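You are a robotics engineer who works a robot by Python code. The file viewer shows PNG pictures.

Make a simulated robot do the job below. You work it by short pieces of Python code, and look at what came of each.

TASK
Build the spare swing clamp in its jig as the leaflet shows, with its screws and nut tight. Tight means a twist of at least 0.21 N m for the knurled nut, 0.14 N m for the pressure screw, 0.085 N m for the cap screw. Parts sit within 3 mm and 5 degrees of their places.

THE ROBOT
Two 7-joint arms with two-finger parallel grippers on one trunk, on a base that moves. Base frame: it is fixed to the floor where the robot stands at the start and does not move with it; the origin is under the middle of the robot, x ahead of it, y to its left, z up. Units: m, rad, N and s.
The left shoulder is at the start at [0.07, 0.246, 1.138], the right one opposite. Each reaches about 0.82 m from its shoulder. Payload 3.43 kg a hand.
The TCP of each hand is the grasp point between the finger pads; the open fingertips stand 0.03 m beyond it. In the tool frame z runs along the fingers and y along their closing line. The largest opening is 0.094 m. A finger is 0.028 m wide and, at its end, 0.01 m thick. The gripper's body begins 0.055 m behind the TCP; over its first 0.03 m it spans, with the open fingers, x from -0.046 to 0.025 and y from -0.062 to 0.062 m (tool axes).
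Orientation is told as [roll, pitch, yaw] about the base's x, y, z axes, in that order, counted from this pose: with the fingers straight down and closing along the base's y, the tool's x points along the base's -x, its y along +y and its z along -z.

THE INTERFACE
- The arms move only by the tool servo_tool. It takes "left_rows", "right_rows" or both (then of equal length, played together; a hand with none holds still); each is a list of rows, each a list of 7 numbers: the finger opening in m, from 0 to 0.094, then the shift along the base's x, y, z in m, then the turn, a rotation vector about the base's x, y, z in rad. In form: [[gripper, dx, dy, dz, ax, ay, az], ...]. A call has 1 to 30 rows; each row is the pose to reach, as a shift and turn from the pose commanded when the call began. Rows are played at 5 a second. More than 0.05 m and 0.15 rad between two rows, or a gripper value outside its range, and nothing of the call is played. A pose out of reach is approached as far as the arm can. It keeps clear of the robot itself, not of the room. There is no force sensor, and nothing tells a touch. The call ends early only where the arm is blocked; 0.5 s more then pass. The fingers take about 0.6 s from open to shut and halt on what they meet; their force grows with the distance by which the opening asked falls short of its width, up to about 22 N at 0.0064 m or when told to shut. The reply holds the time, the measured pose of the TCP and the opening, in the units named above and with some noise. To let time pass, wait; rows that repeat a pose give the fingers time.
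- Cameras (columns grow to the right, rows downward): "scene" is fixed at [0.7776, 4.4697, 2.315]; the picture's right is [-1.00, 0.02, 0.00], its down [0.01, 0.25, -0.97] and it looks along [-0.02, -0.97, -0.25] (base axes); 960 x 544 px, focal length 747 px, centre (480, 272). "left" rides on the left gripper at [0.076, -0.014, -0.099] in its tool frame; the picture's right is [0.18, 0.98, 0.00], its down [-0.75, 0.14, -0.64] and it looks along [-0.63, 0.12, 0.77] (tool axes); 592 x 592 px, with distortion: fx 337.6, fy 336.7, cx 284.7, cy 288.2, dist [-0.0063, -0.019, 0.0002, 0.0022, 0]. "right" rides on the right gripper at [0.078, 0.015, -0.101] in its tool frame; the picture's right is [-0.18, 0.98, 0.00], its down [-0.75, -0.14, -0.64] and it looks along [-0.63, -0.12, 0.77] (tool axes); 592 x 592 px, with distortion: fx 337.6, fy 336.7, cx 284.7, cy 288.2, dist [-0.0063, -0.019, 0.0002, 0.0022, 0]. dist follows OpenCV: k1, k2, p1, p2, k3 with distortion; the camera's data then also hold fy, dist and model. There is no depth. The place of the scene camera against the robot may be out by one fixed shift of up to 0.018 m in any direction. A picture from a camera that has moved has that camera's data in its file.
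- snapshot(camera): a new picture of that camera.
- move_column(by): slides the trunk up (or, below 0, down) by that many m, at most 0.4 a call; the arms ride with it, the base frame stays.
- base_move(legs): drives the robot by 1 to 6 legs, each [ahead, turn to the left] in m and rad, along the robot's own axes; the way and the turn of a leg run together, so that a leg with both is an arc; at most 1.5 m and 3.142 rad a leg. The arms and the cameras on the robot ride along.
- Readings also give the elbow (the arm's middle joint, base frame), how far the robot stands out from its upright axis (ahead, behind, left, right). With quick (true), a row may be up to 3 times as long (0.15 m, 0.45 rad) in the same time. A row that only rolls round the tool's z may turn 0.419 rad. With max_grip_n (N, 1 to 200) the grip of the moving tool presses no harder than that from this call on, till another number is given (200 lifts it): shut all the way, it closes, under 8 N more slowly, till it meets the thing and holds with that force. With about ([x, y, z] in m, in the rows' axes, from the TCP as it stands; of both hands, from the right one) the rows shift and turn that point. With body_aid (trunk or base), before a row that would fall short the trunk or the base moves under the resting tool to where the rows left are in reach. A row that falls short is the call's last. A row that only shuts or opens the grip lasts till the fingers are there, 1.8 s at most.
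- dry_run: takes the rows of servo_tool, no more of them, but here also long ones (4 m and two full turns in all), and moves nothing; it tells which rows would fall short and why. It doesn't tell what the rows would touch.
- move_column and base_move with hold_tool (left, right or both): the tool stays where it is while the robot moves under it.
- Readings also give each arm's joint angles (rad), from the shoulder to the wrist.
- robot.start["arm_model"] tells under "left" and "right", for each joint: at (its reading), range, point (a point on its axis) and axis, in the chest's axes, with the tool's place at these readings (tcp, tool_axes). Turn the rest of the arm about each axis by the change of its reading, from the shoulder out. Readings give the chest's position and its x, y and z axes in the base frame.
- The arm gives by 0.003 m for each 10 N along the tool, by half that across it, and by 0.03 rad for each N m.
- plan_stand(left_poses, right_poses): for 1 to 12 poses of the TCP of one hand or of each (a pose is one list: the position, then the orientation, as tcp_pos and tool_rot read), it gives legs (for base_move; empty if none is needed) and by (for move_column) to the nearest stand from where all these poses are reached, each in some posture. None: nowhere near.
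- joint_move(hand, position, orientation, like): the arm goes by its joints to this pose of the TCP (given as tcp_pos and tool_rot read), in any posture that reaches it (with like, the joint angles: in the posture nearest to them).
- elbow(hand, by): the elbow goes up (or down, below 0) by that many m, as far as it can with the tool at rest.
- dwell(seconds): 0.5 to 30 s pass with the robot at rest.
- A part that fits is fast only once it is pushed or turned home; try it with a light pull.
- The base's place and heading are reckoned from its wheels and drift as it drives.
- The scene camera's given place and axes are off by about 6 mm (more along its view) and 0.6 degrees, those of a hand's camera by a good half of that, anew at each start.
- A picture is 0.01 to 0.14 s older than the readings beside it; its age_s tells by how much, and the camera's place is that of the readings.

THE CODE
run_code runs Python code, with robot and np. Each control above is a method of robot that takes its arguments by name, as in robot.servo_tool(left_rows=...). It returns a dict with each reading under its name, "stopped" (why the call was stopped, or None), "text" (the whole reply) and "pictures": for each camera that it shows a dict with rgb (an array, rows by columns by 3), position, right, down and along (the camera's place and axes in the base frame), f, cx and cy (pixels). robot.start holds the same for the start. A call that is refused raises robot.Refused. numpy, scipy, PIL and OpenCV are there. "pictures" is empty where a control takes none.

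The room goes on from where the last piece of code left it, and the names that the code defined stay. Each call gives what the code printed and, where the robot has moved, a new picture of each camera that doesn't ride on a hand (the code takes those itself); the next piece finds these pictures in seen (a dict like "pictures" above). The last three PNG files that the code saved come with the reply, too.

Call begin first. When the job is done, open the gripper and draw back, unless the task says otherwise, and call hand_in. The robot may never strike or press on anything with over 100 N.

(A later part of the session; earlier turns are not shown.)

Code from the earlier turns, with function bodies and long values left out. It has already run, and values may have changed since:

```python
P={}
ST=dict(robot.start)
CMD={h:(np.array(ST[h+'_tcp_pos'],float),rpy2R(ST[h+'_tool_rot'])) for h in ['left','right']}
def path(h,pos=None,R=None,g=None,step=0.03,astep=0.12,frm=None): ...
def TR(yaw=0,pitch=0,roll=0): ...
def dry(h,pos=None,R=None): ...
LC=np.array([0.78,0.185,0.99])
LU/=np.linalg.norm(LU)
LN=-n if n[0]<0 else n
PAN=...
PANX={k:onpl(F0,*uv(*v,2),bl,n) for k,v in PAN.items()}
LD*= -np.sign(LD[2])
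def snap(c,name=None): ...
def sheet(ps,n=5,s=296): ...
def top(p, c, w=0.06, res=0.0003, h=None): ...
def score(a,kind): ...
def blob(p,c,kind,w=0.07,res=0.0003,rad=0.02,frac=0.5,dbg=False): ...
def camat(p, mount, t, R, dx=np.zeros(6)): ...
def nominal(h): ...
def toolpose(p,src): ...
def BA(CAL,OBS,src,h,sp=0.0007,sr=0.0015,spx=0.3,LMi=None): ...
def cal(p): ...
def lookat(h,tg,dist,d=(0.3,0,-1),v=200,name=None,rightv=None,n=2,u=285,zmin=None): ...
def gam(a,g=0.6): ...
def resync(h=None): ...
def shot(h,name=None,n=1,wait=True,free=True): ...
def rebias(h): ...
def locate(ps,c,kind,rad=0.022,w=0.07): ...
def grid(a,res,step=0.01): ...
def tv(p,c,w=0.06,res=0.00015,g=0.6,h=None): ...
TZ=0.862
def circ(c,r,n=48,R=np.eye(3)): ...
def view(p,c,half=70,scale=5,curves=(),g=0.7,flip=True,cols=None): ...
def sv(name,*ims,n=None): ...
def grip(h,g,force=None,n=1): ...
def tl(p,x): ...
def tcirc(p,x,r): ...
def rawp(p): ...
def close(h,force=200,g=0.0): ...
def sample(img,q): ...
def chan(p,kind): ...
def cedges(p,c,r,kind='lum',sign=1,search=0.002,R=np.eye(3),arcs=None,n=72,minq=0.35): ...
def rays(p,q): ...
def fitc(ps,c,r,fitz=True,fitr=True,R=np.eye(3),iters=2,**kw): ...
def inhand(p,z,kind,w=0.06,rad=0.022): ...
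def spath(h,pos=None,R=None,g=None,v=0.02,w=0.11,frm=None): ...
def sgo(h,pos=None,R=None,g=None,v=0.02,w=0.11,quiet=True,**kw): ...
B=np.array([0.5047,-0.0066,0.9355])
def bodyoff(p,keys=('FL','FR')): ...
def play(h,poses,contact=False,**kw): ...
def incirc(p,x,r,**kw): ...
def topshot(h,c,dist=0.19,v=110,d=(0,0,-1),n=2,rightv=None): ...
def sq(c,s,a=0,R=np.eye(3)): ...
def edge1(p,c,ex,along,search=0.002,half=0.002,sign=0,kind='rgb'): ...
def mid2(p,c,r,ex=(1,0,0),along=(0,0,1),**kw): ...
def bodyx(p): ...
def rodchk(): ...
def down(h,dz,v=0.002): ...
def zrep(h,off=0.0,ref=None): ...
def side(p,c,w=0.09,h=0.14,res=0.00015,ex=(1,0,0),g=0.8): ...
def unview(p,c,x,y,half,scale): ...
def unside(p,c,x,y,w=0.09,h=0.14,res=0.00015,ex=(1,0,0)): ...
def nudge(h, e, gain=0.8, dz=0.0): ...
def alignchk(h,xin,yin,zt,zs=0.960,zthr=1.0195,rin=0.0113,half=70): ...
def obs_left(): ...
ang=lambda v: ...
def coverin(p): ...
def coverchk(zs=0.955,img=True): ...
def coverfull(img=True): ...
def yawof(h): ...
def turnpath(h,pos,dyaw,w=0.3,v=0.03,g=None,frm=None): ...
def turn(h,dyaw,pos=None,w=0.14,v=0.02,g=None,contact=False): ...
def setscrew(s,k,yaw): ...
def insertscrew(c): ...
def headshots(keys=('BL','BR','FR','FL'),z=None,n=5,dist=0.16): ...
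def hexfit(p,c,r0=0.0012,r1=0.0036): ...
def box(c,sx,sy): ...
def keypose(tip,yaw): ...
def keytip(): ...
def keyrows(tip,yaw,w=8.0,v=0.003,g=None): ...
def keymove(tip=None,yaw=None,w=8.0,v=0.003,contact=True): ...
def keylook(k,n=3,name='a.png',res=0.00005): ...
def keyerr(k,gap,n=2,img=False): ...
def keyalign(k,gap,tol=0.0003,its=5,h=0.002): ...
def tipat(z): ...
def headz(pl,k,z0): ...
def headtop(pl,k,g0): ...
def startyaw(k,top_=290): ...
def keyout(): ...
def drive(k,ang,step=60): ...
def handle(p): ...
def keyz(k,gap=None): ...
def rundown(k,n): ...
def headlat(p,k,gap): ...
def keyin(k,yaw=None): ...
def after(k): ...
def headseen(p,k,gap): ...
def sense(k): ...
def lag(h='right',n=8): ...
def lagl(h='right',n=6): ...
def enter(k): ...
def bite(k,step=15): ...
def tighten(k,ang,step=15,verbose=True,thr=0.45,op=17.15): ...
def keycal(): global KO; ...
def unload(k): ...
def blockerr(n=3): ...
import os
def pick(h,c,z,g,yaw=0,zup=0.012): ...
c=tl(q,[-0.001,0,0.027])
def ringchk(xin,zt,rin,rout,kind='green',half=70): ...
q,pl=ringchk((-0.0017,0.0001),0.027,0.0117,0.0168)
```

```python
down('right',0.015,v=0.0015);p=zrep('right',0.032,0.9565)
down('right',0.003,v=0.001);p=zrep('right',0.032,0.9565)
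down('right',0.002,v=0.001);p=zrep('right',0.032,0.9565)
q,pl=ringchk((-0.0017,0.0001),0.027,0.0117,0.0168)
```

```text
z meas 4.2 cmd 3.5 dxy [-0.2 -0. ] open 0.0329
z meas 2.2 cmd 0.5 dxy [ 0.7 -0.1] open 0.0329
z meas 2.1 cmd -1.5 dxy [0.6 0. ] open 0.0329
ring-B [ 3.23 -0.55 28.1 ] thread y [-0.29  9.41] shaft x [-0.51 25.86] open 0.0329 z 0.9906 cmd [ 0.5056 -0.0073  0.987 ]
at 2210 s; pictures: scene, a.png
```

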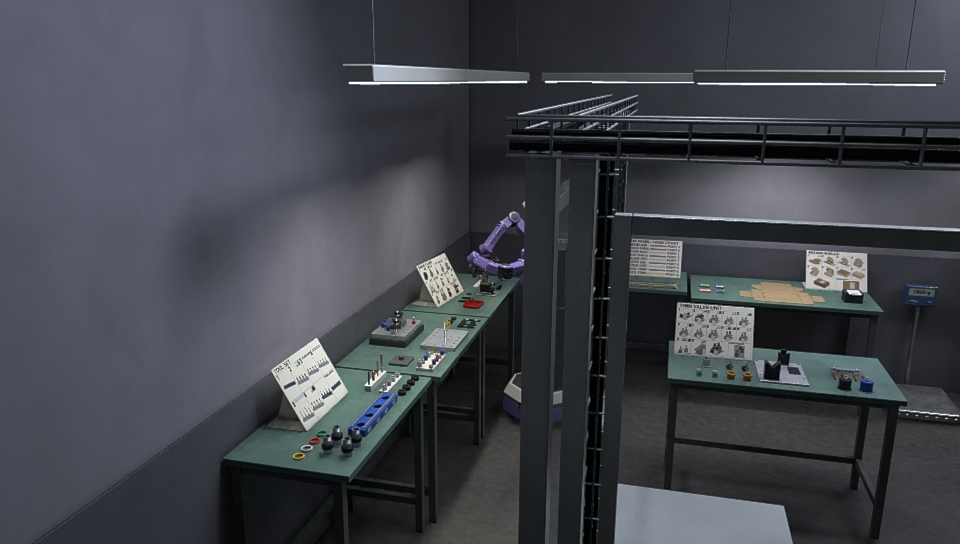

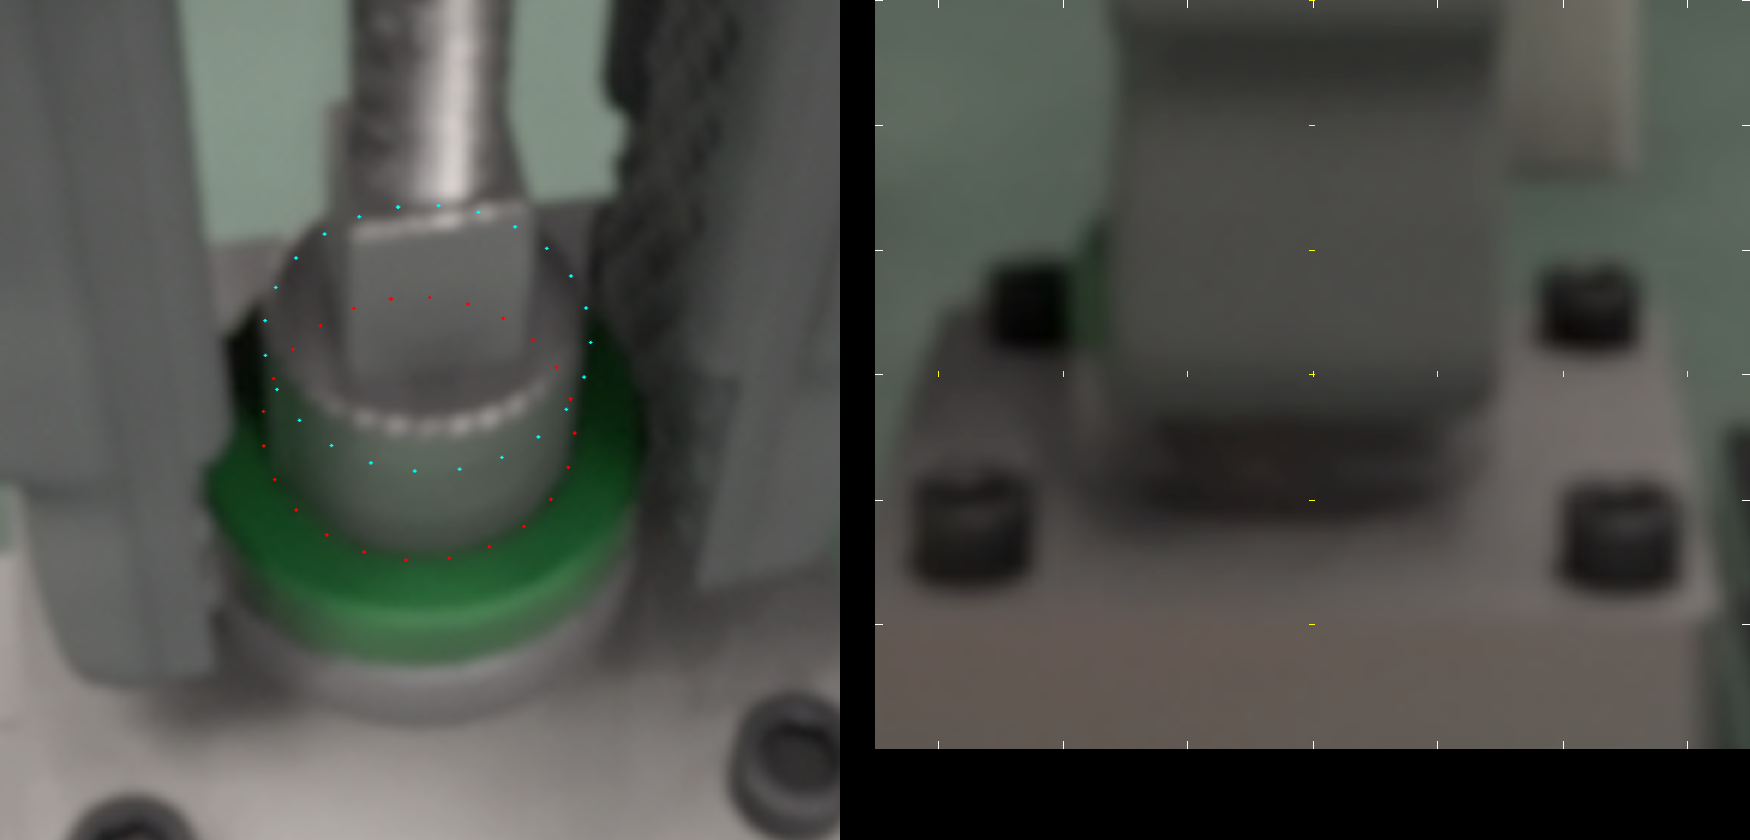

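```python
down('right',-0.0025,v=0.001);grip('right',0.05)
sgo('right',np.r_[CMD['right'][0][:2],1.075],v=0.012)
pl=shot('left',n=5,free=False);q=shot('right',n=3)
sv('b.png',side(pl,np.r_[B[:2],0.98],h=0.1,w=0.08,res=0.0001,ex=(-1,0,0)),view(q,np.r_[B[:2],0.97],70,6))
BR0=np.array([0.7037,-0.1076,TZ+0.006])
sgo('right',np.r_[0.66,-0.11,1.06],g=0.06,v=0.02);p1=shot('right',n=3)
print(blob(p1,BR0,'brass',w=0.07,rad=0.024))
sv('a.png',gam(p1['rgb'],0.7),tv(p1,np.r_[0.72,-0.09,TZ],0.24,0.0003))
```

```text
(array([ 0.7029, -0.1076,  0.868 ]), np.float64(0.042091567969173245))
at 2218 s; pictures: scene, b.png, a.png
```

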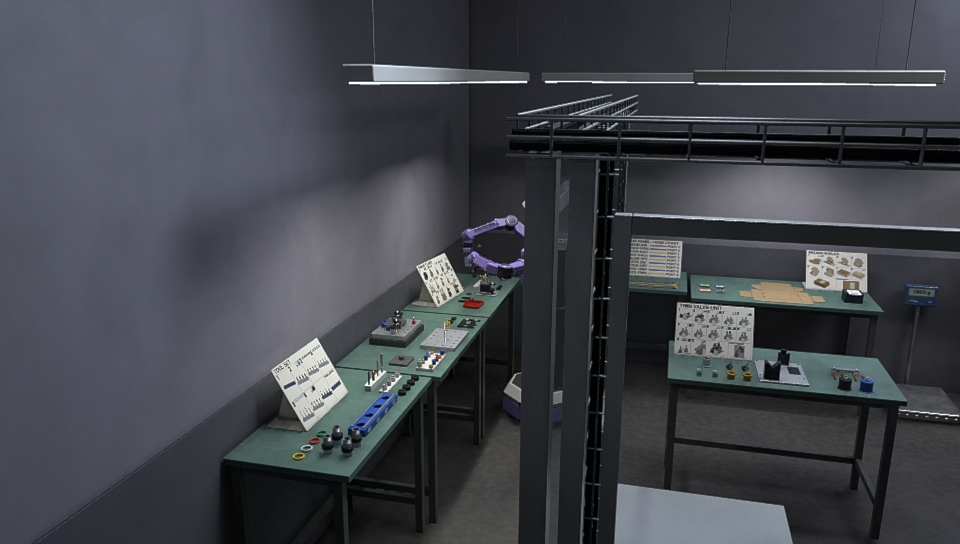

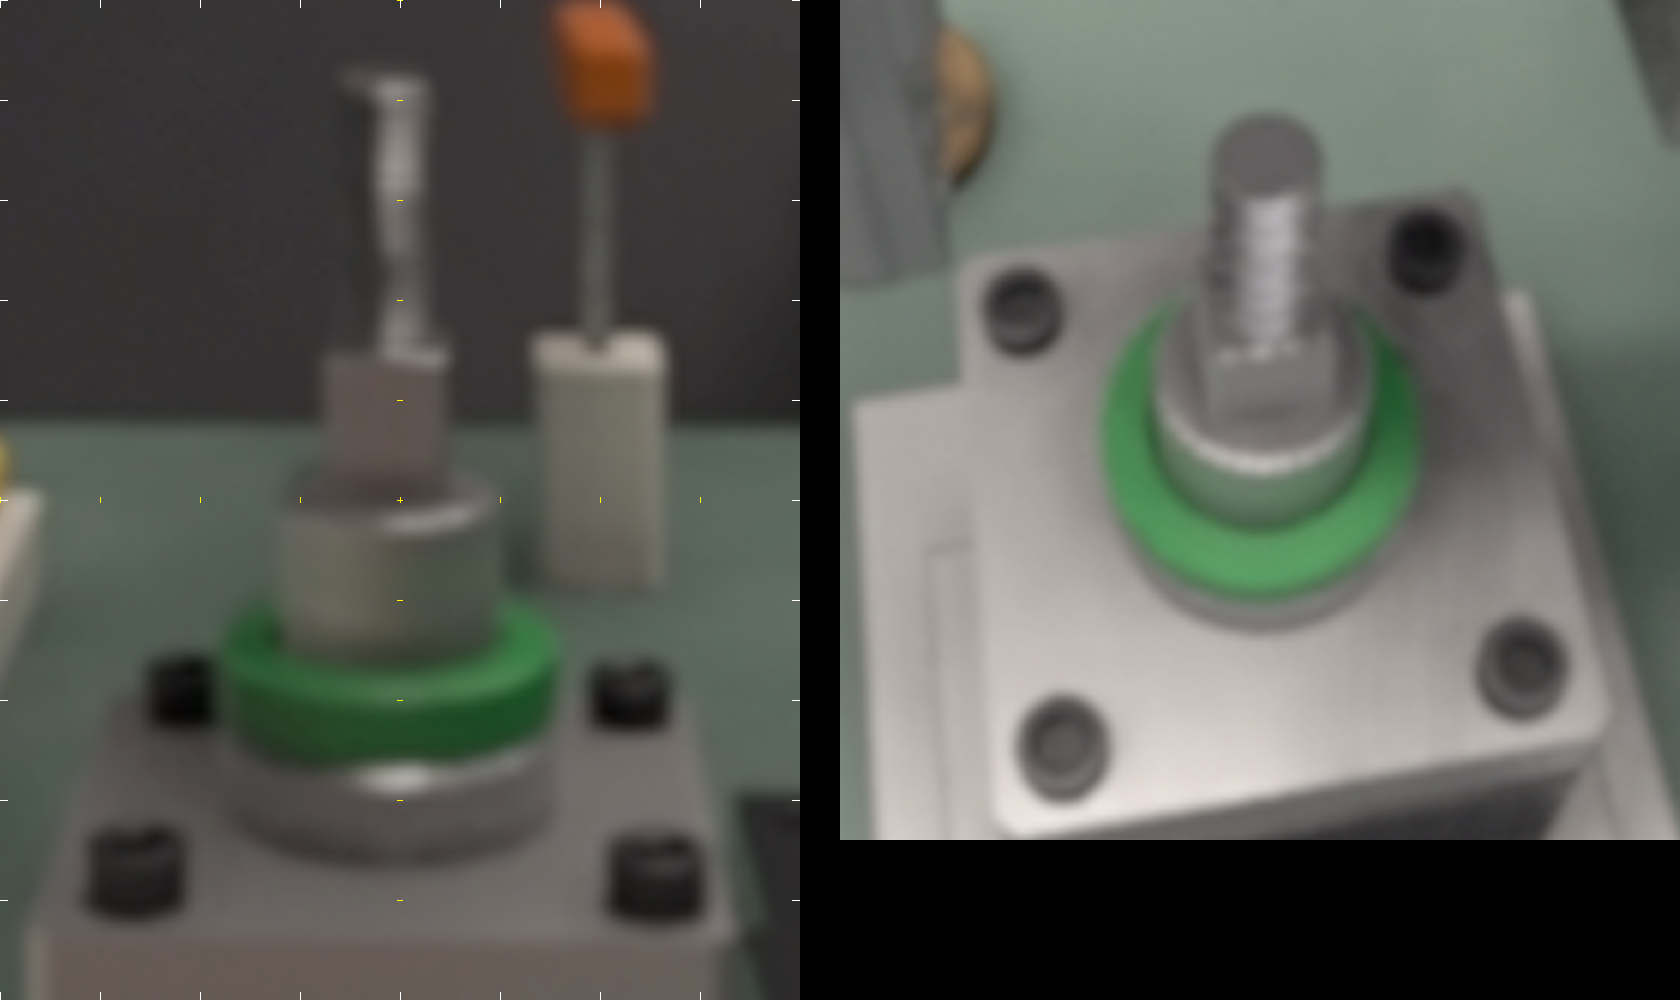

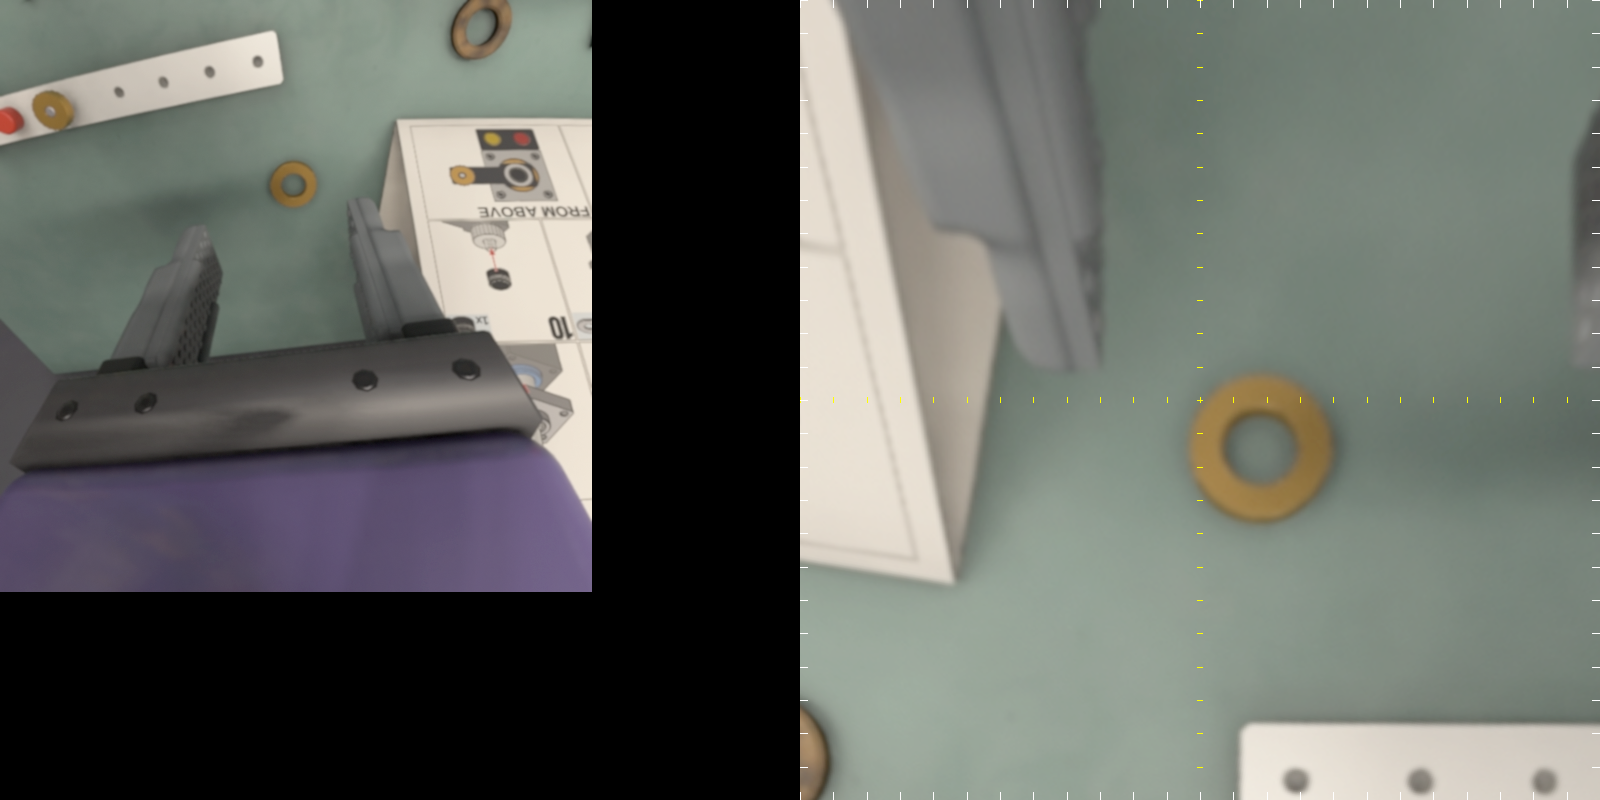

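```python
print(dry('right',np.r_[BR0[:2],TZ+0.031],TR(90))[:100])
sgo('right',[0.66,-0.13,1.06],TR(90),v=0.02);sgo('right',np.r_[BR0[:2],1.04],v=0.015)
pl=shot('left',n=2,free=False)
sgo('right',np.r_[BR0[:2],0.945],v=0.015);p2=shot('right',n=3)
f=fitc(p2,BR0,0.021,kind='brass',sign=0,fitz=False,arcs=[(0,180)]);print(f)
f2=fitc(p2,BR0,0.0113,kind='brass',sign=0,fitz=False,arcs=[(180,360)]);print(f2)
sv('a.png',gam(p2['rgb'],0.7),tv(p2,BR0,0.06,0.0001),gam(shot('left',n=2,wait=False,free=False)['rgb'],0.7))
```

```text
every row is in reach
(array([ 0.7035, -0.1082,  0.868 ]), np.float64(0.020557237260782624), 0.044, 37)
(array([ 0.7035, -0.1085,  0.868 ]), np.float64(0.011412302012213073), 0.045, 37)
at 2227 s; pictures: scene, a.png
```

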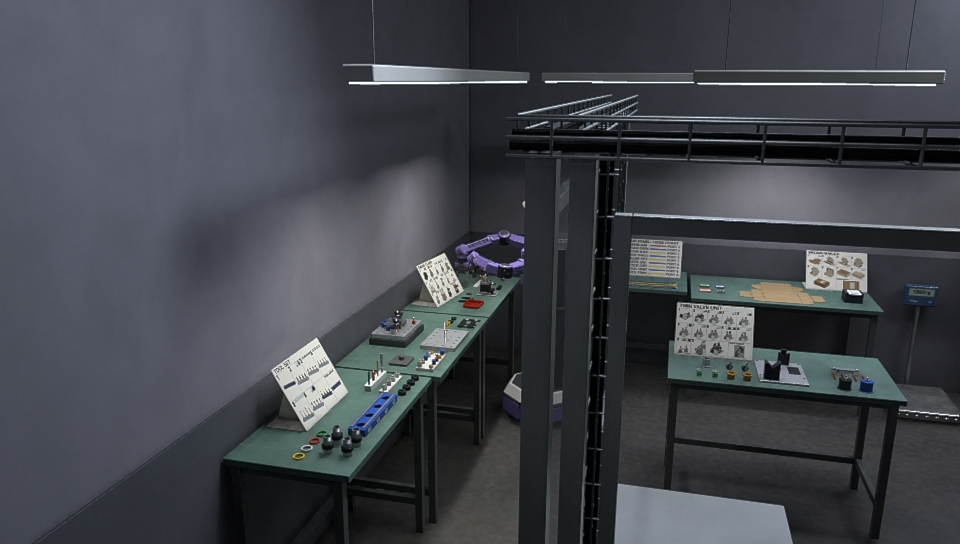

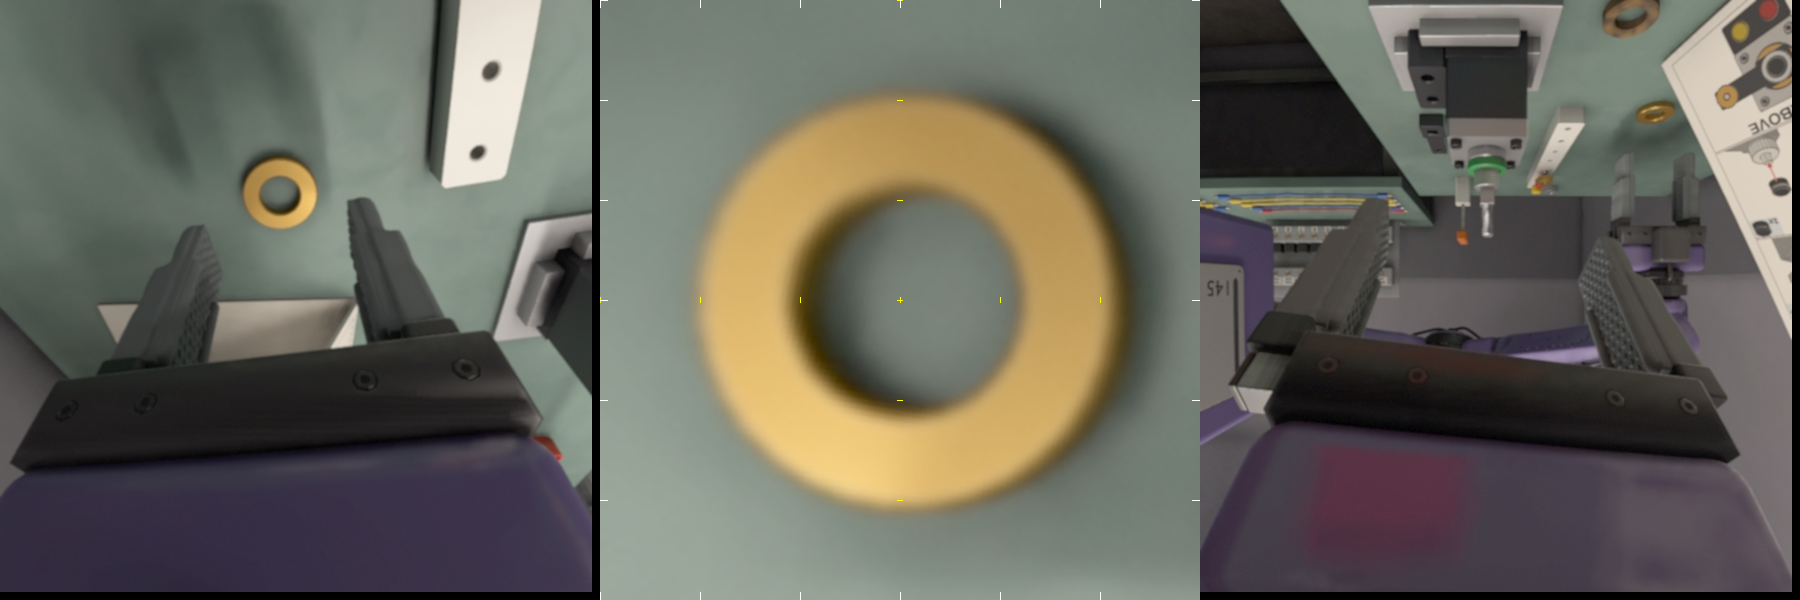

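```python
def pick(h,c,z,g,yaw=0):
    sgo(h,np.r_[c[:2],z+0.012],TR(yaw),g=g,v=0.012)
    play(h,path(h,np.r_[c[:2],z+0.002],step=0.002),contact=True)
    p=shot(h,free=False);e=p['tool'][0]-CMD[h][0];print('err above',(e*1000).round(1))
    play(h,path(h,np.r_[c[:2],z]-np.r_[0,0,np.clip(e[2],-0.0005,0.002)],step=0.001),contact=True)
    p=shot(h,n=2,free=False);print('at',p['tool'][0].round(4),'tips above bench',round((p['tool'][0][2]-0.03-TZ)*1000,1));return p
BR1=np.array([0.7035,-0.1083,TZ+0.006])
p=pick('right',BR1,TZ+0.0307,0.056,90)
print(close('right'))
play('right',path('right',CMD['right'][0]+[0,0,0.012],step=0.002));q=shot('right',n=3,free=False)
print(ST['right_opening'],incirc(q,[0,0,0.025],0.0114,kind='brass',sign=0))
sv('a.png',view(p,BR1,80,5),view(q,tl(q,[0,0,0.025]),80,5,[tcirc(q,[0,0,0.025],0.0114),tcirc(q,[0,0,0.025],0.0207)]))
```

```text
err above [ 0.4 -0.1  0.5]
at [ 0.7039 -0.1078  0.8918] tips above bench -0.2
0.0408
0.0408 (array([-0.0008,  0.0001,  0.025 ]), np.float64(0.011902989416226601), 0.129, 72)
at 2236 s; pictures: scene, a.png
```

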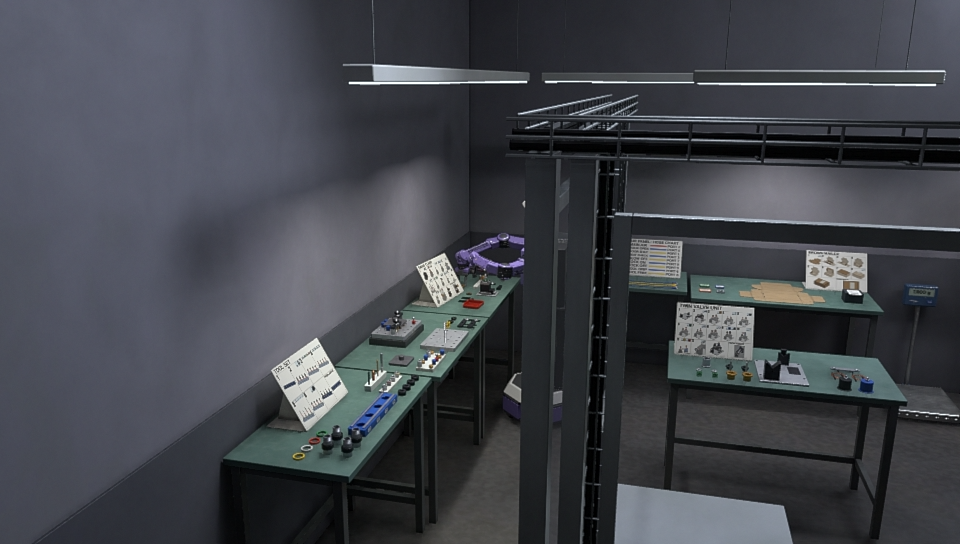

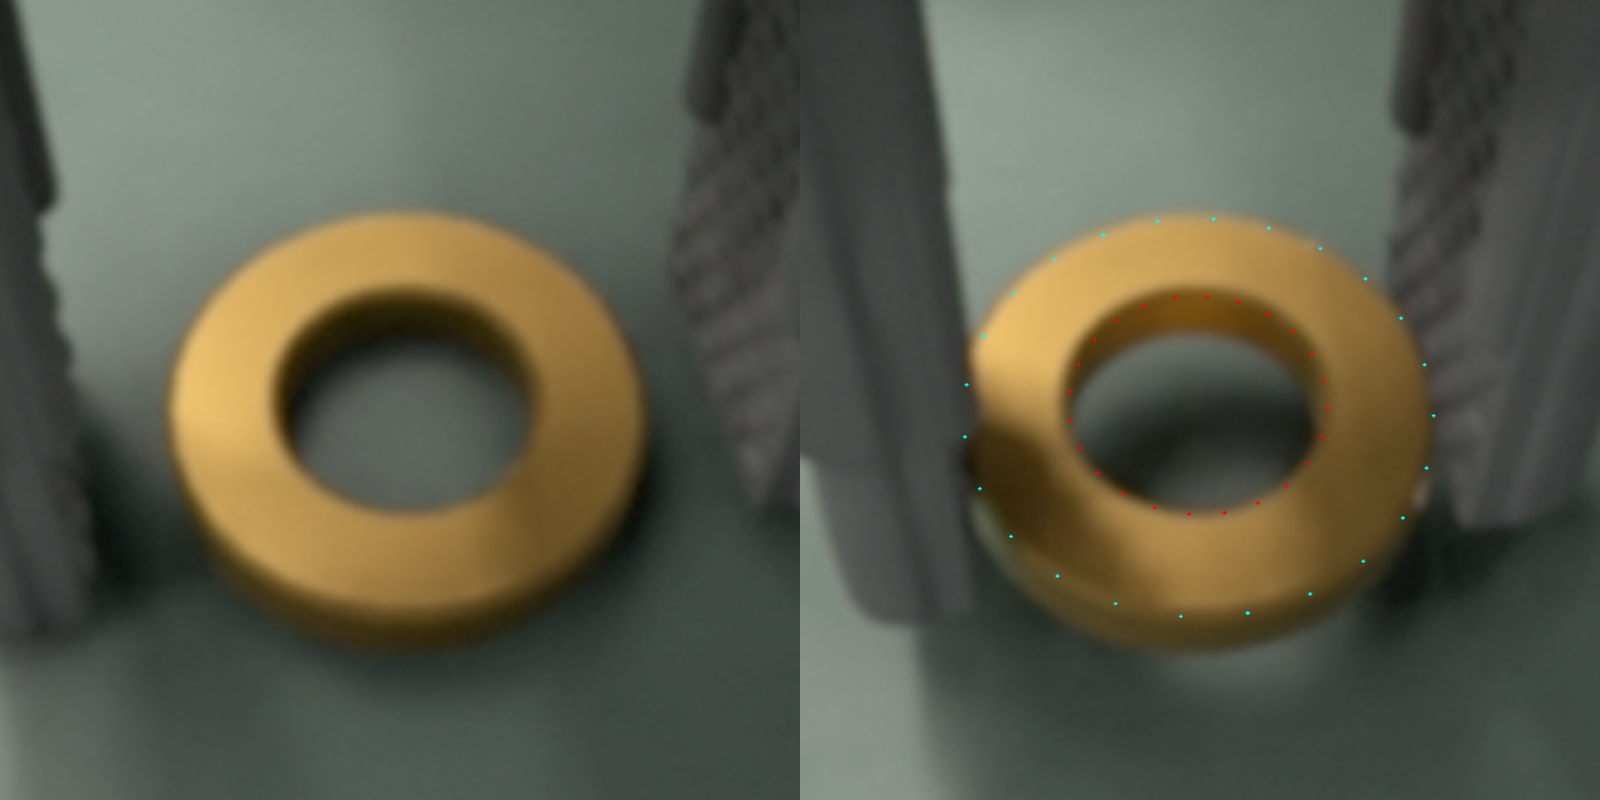

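```python
sgo('right',np.r_[0.70,-0.115,1.0],v=0.012);sgo('right',[0.62,-0.14,1.067],v=0.015);sgo('right',None,TR(0),w=0.1)
sgo('right',[0.5066,-0.0073,1.067],v=0.015)
q=shot('right',n=3);print(ST['right_opening'],incirc(q,[-0.0003,0,0.024],0.0118,kind='brass',sign=0))
play('right',path('right',np.r_[CMD['right'][0][:2],1.017],step=0.003))
q,pl=ringchk((-0.0003,0.0001),0.024,0.0118,0.0207)
```

```text
0.0408 (array([0.0009, 0.0006, 0.024 ]), np.float64(0.011227715035433926), 0.145, 51)
ring-B [ 1.53 -1.5  58.09] thread y [ 0.51 13.05] shaft x [-0.31 24.3 ] open 0.0408 z 1.0176 cmd [ 0.5066 -0.0073  1.017 ]
at 2254 s; pictures: scene, a.png
```

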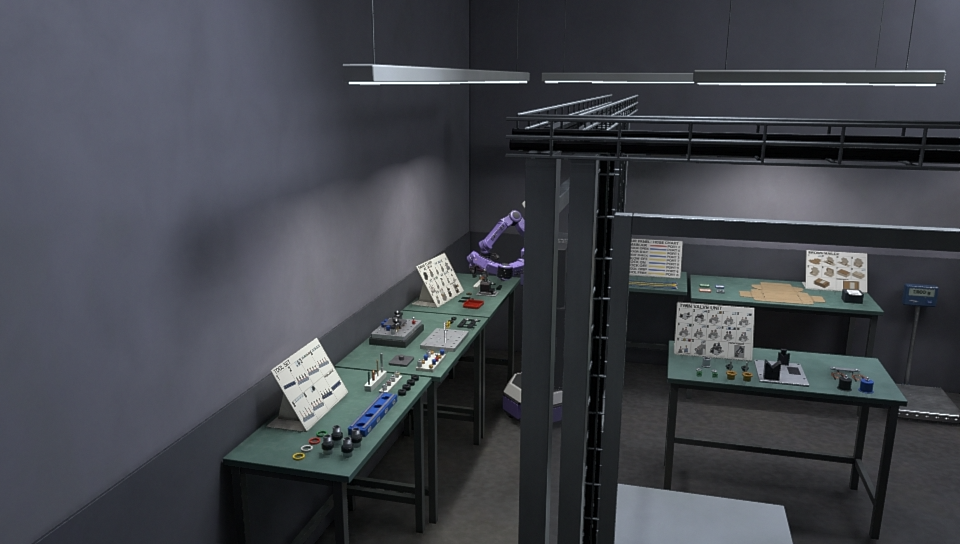

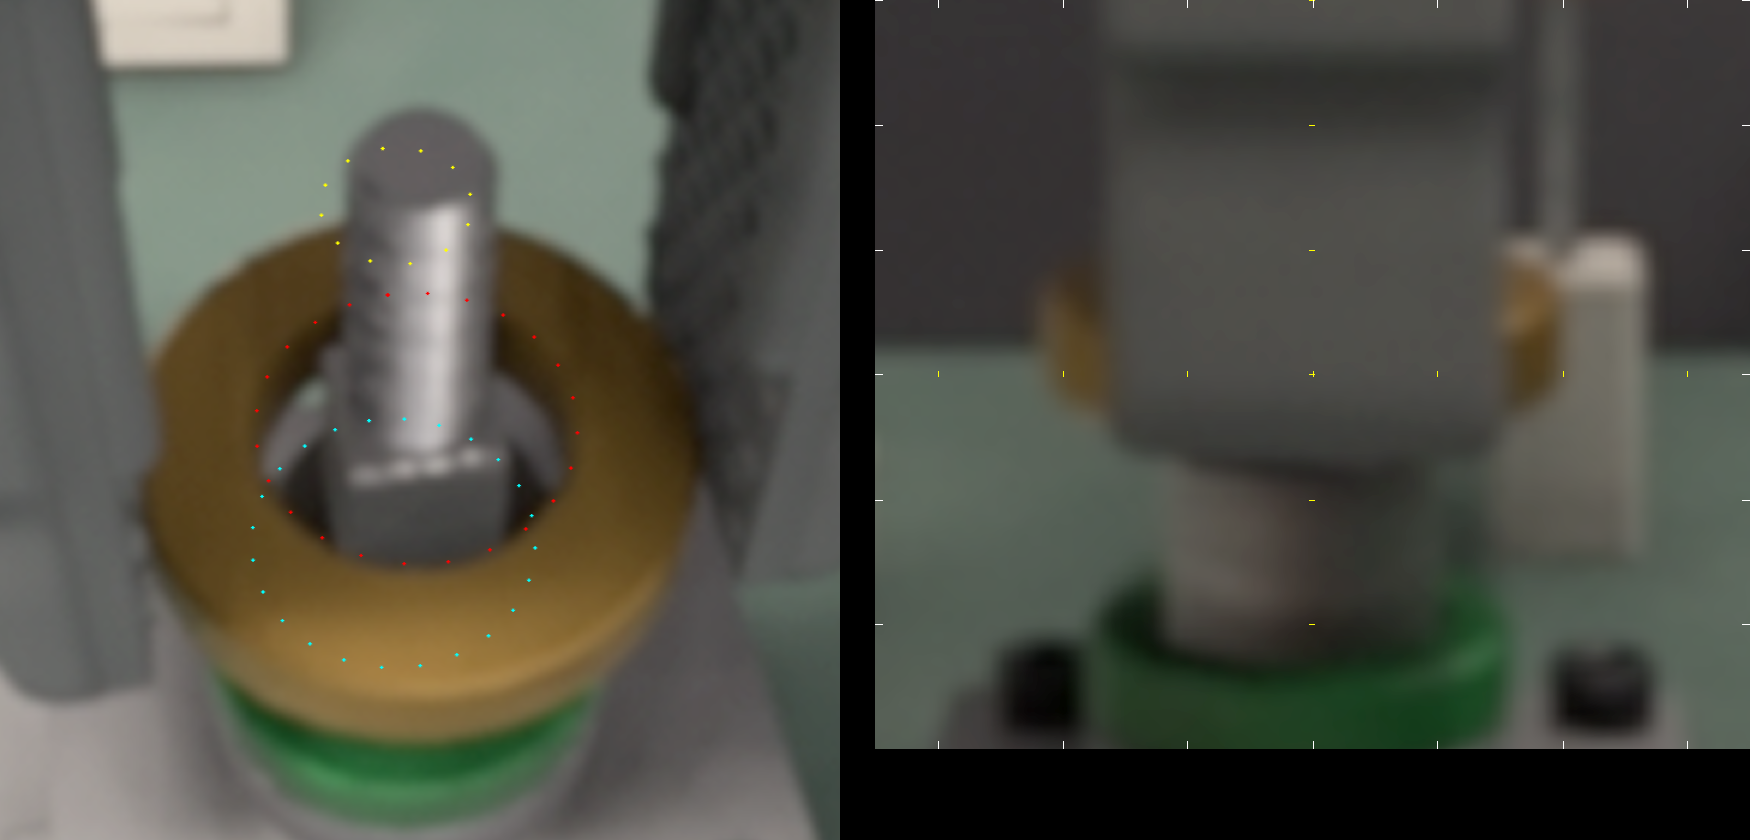

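```python
nudge('right',(0,-0.0006),gain=1.0)
down('right',0.010,v=0.001);p=zrep('right',0.0305,0.9645)
if p['tool'][0][2]-CMD['right'][0][2]<0.002:
    down('right',0.009,v=0.0015);p=zrep('right',0.0305,0.9645)
    down('right',0.003,v=0.001);p=zrep('right',0.0305,0.9645)
    down('right',0.002,v=0.001);p=zrep('right',0.0305,0.9645)
q,pl=ringchk((-0.0003,0.0001),0.024,0.0118,0.0207)
```

```text
z meas 11.2 cmd 12.0 dxy [-0.4 -1. ] open 0.0408
z meas 3.6 cmd 3.0 dxy [ 0.4 -0.2] open 0.0408
z meas 3.5 cmd -0.0 dxy [-0.5 -0.2] open 0.0408
z meas 3.5 cmd -2.0 dxy [-0.1 -0. ] open 0.0406
ring-B [ 2.13  0.03 38.71] thread y [0.07 9.49] shaft x [-0.15 26.69] open 0.0406 z 0.9982 cmd [ 0.5066 -0.0067  0.993 ]
at 2263 s; pictures: scene, a.png
```

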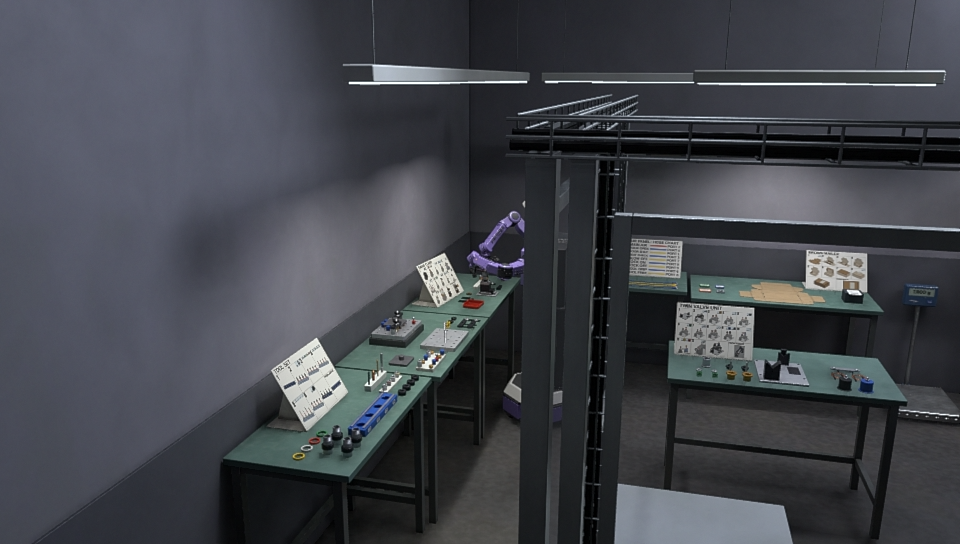

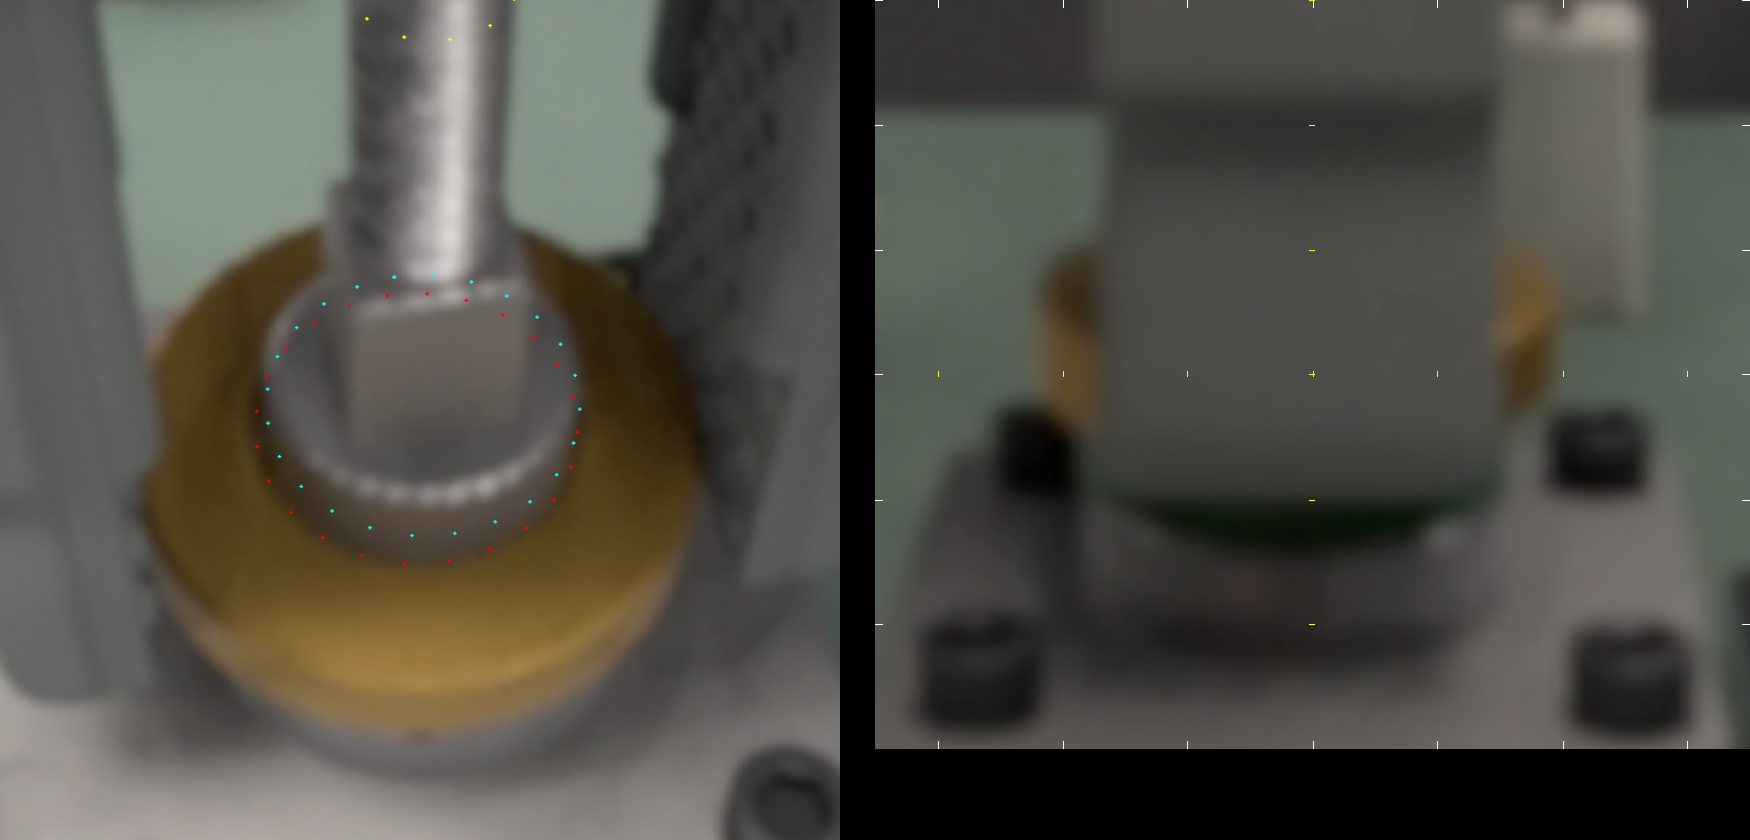

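```python
down('right',-0.0045,v=0.001);grip('right',0.06)
sgo('right',np.r_[CMD['right'][0][:2],1.075],v=0.012)
q=shot('right',n=4);sgo('right',[0.47,-0.12,1.075],v=0.02)
pl=shot('left',n=6,free=False);P['Lrings']=pl;P['Rrings']=q
sv('b.png',side(pl,np.r_[B[:2],0.985],h=0.1,w=0.08,res=0.0001,ex=(-1,0,0)),view(q,np.r_[B[:2],0.98],70,6))
```

```text
at 2270 s; pictures: scene, b.png
```

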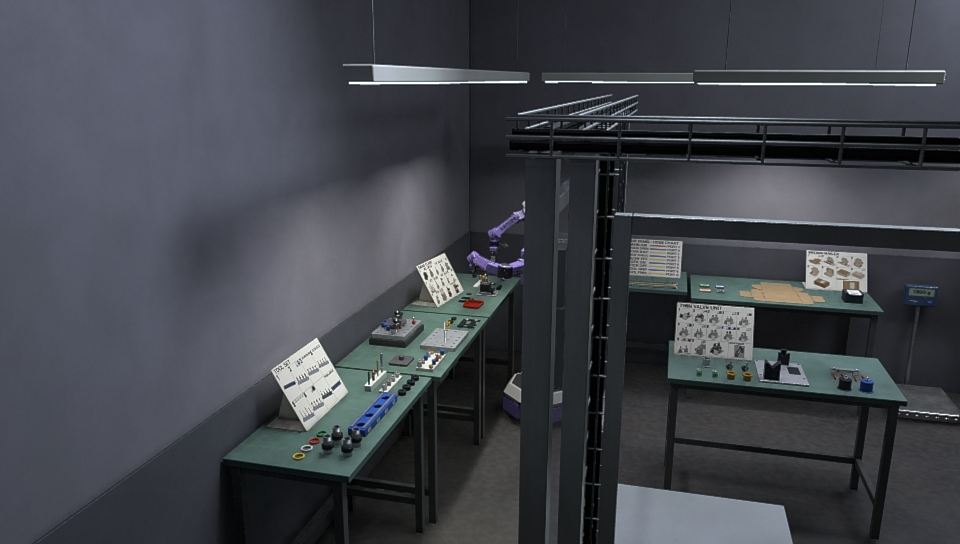

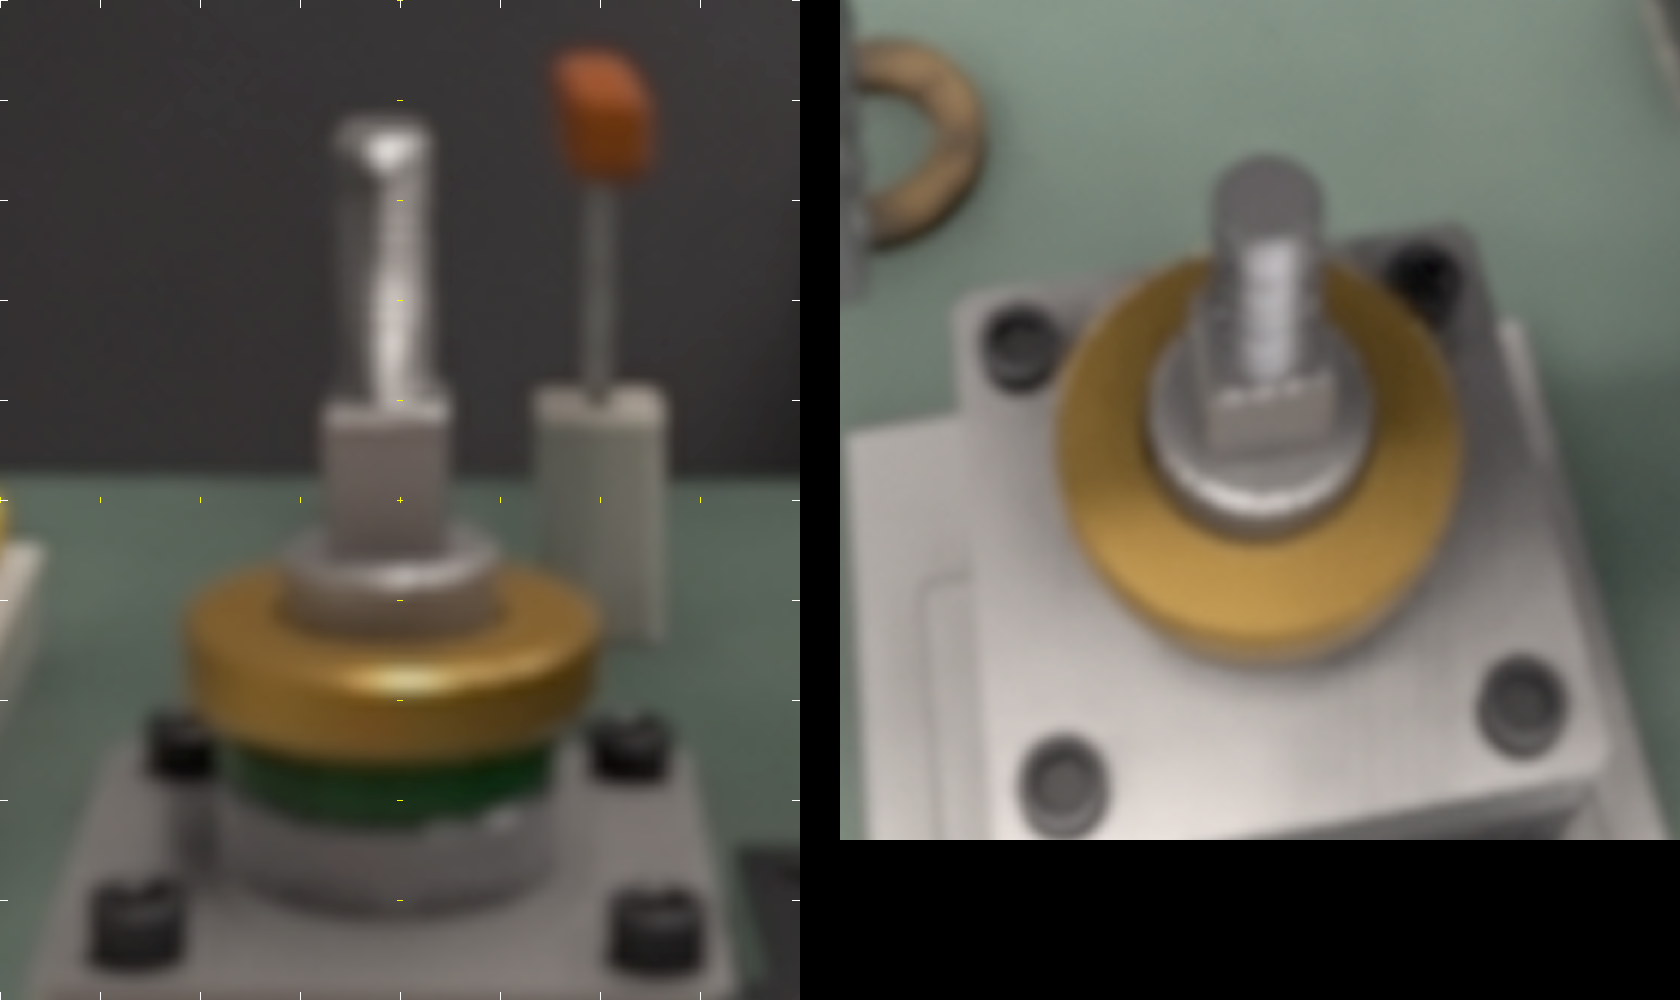

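```python
print(LN,LC,LU,type(PAN),type(PANX),LD if np.size(LD)<10 else type(LD))
print(PAN if not isinstance(PAN,dict) else {k_:(np.shape(v) if np.size(v)>6 else v) for k_,v in PAN.items()})
print(PANX if not isinstance(PANX,dict) else {k_:(np.shape(v) if np.size(v)>6 else v) for k_,v in PANX.items()})
for i,ks in enumerate((('F7','F8','F9'),('F10','F11','F12'),('F13','F14','F6'))):
    sv('abc'[i]+'.png',*[np.ascontiguousarray(gam(P[k_]['rgb'],0.9)[::-1,::-1]) for k_ in ks])
```

```text
[ 0.8614 -0.1105 -0.4958] [0.78  0.185 0.99 ] [0.1363 0.9907 0.    ] <class 'dict'> <class 'dict'> [-0.4912  0.0676 -0.8684]
{1: (320, 680), 2: (470, 680), 3: (617, 680), 4: (770, 680), 5: (930, 680), 6: (295, 850), 7: (455, 850), 8: (615, 850), 9: (778, 850), 10: (940, 850), 11: (270, 1045), 12: (440, 1045), 13: (650, 1055), 14: (915, 1055)}
{1: array([0.8353, 0.3349, 1.0626]), 2: array([0.8251, 0.2554, 1.0625]), 3: array([0.815 , 0.1775, 1.0623]), 4: array([0.8044, 0.0961, 1.0621]), 5: array([0.7932, 0.0103, 1.0618]), 6: array([0.7931, 0.341 , 0.9879]), 7: array([0.783 , 0.2625, 0.9879]), 8: array([0.7729, 0.1842, 0.9877]), 9: array([0.7624, 0.1041, 0.9873]), 10: array([0.7517, 0.0238, 0.9867]), 11: array([0.7512, 0.346 , 0.9141]), 12: array([0.7416, 0.2686, 0.9146]), 13: array([0.7273, 0.1741, 0.9109]), 14: array([0.711 , 0.0537, 0.9094])}
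at 2270 s; pictures: a.png, b.png, c.png
```

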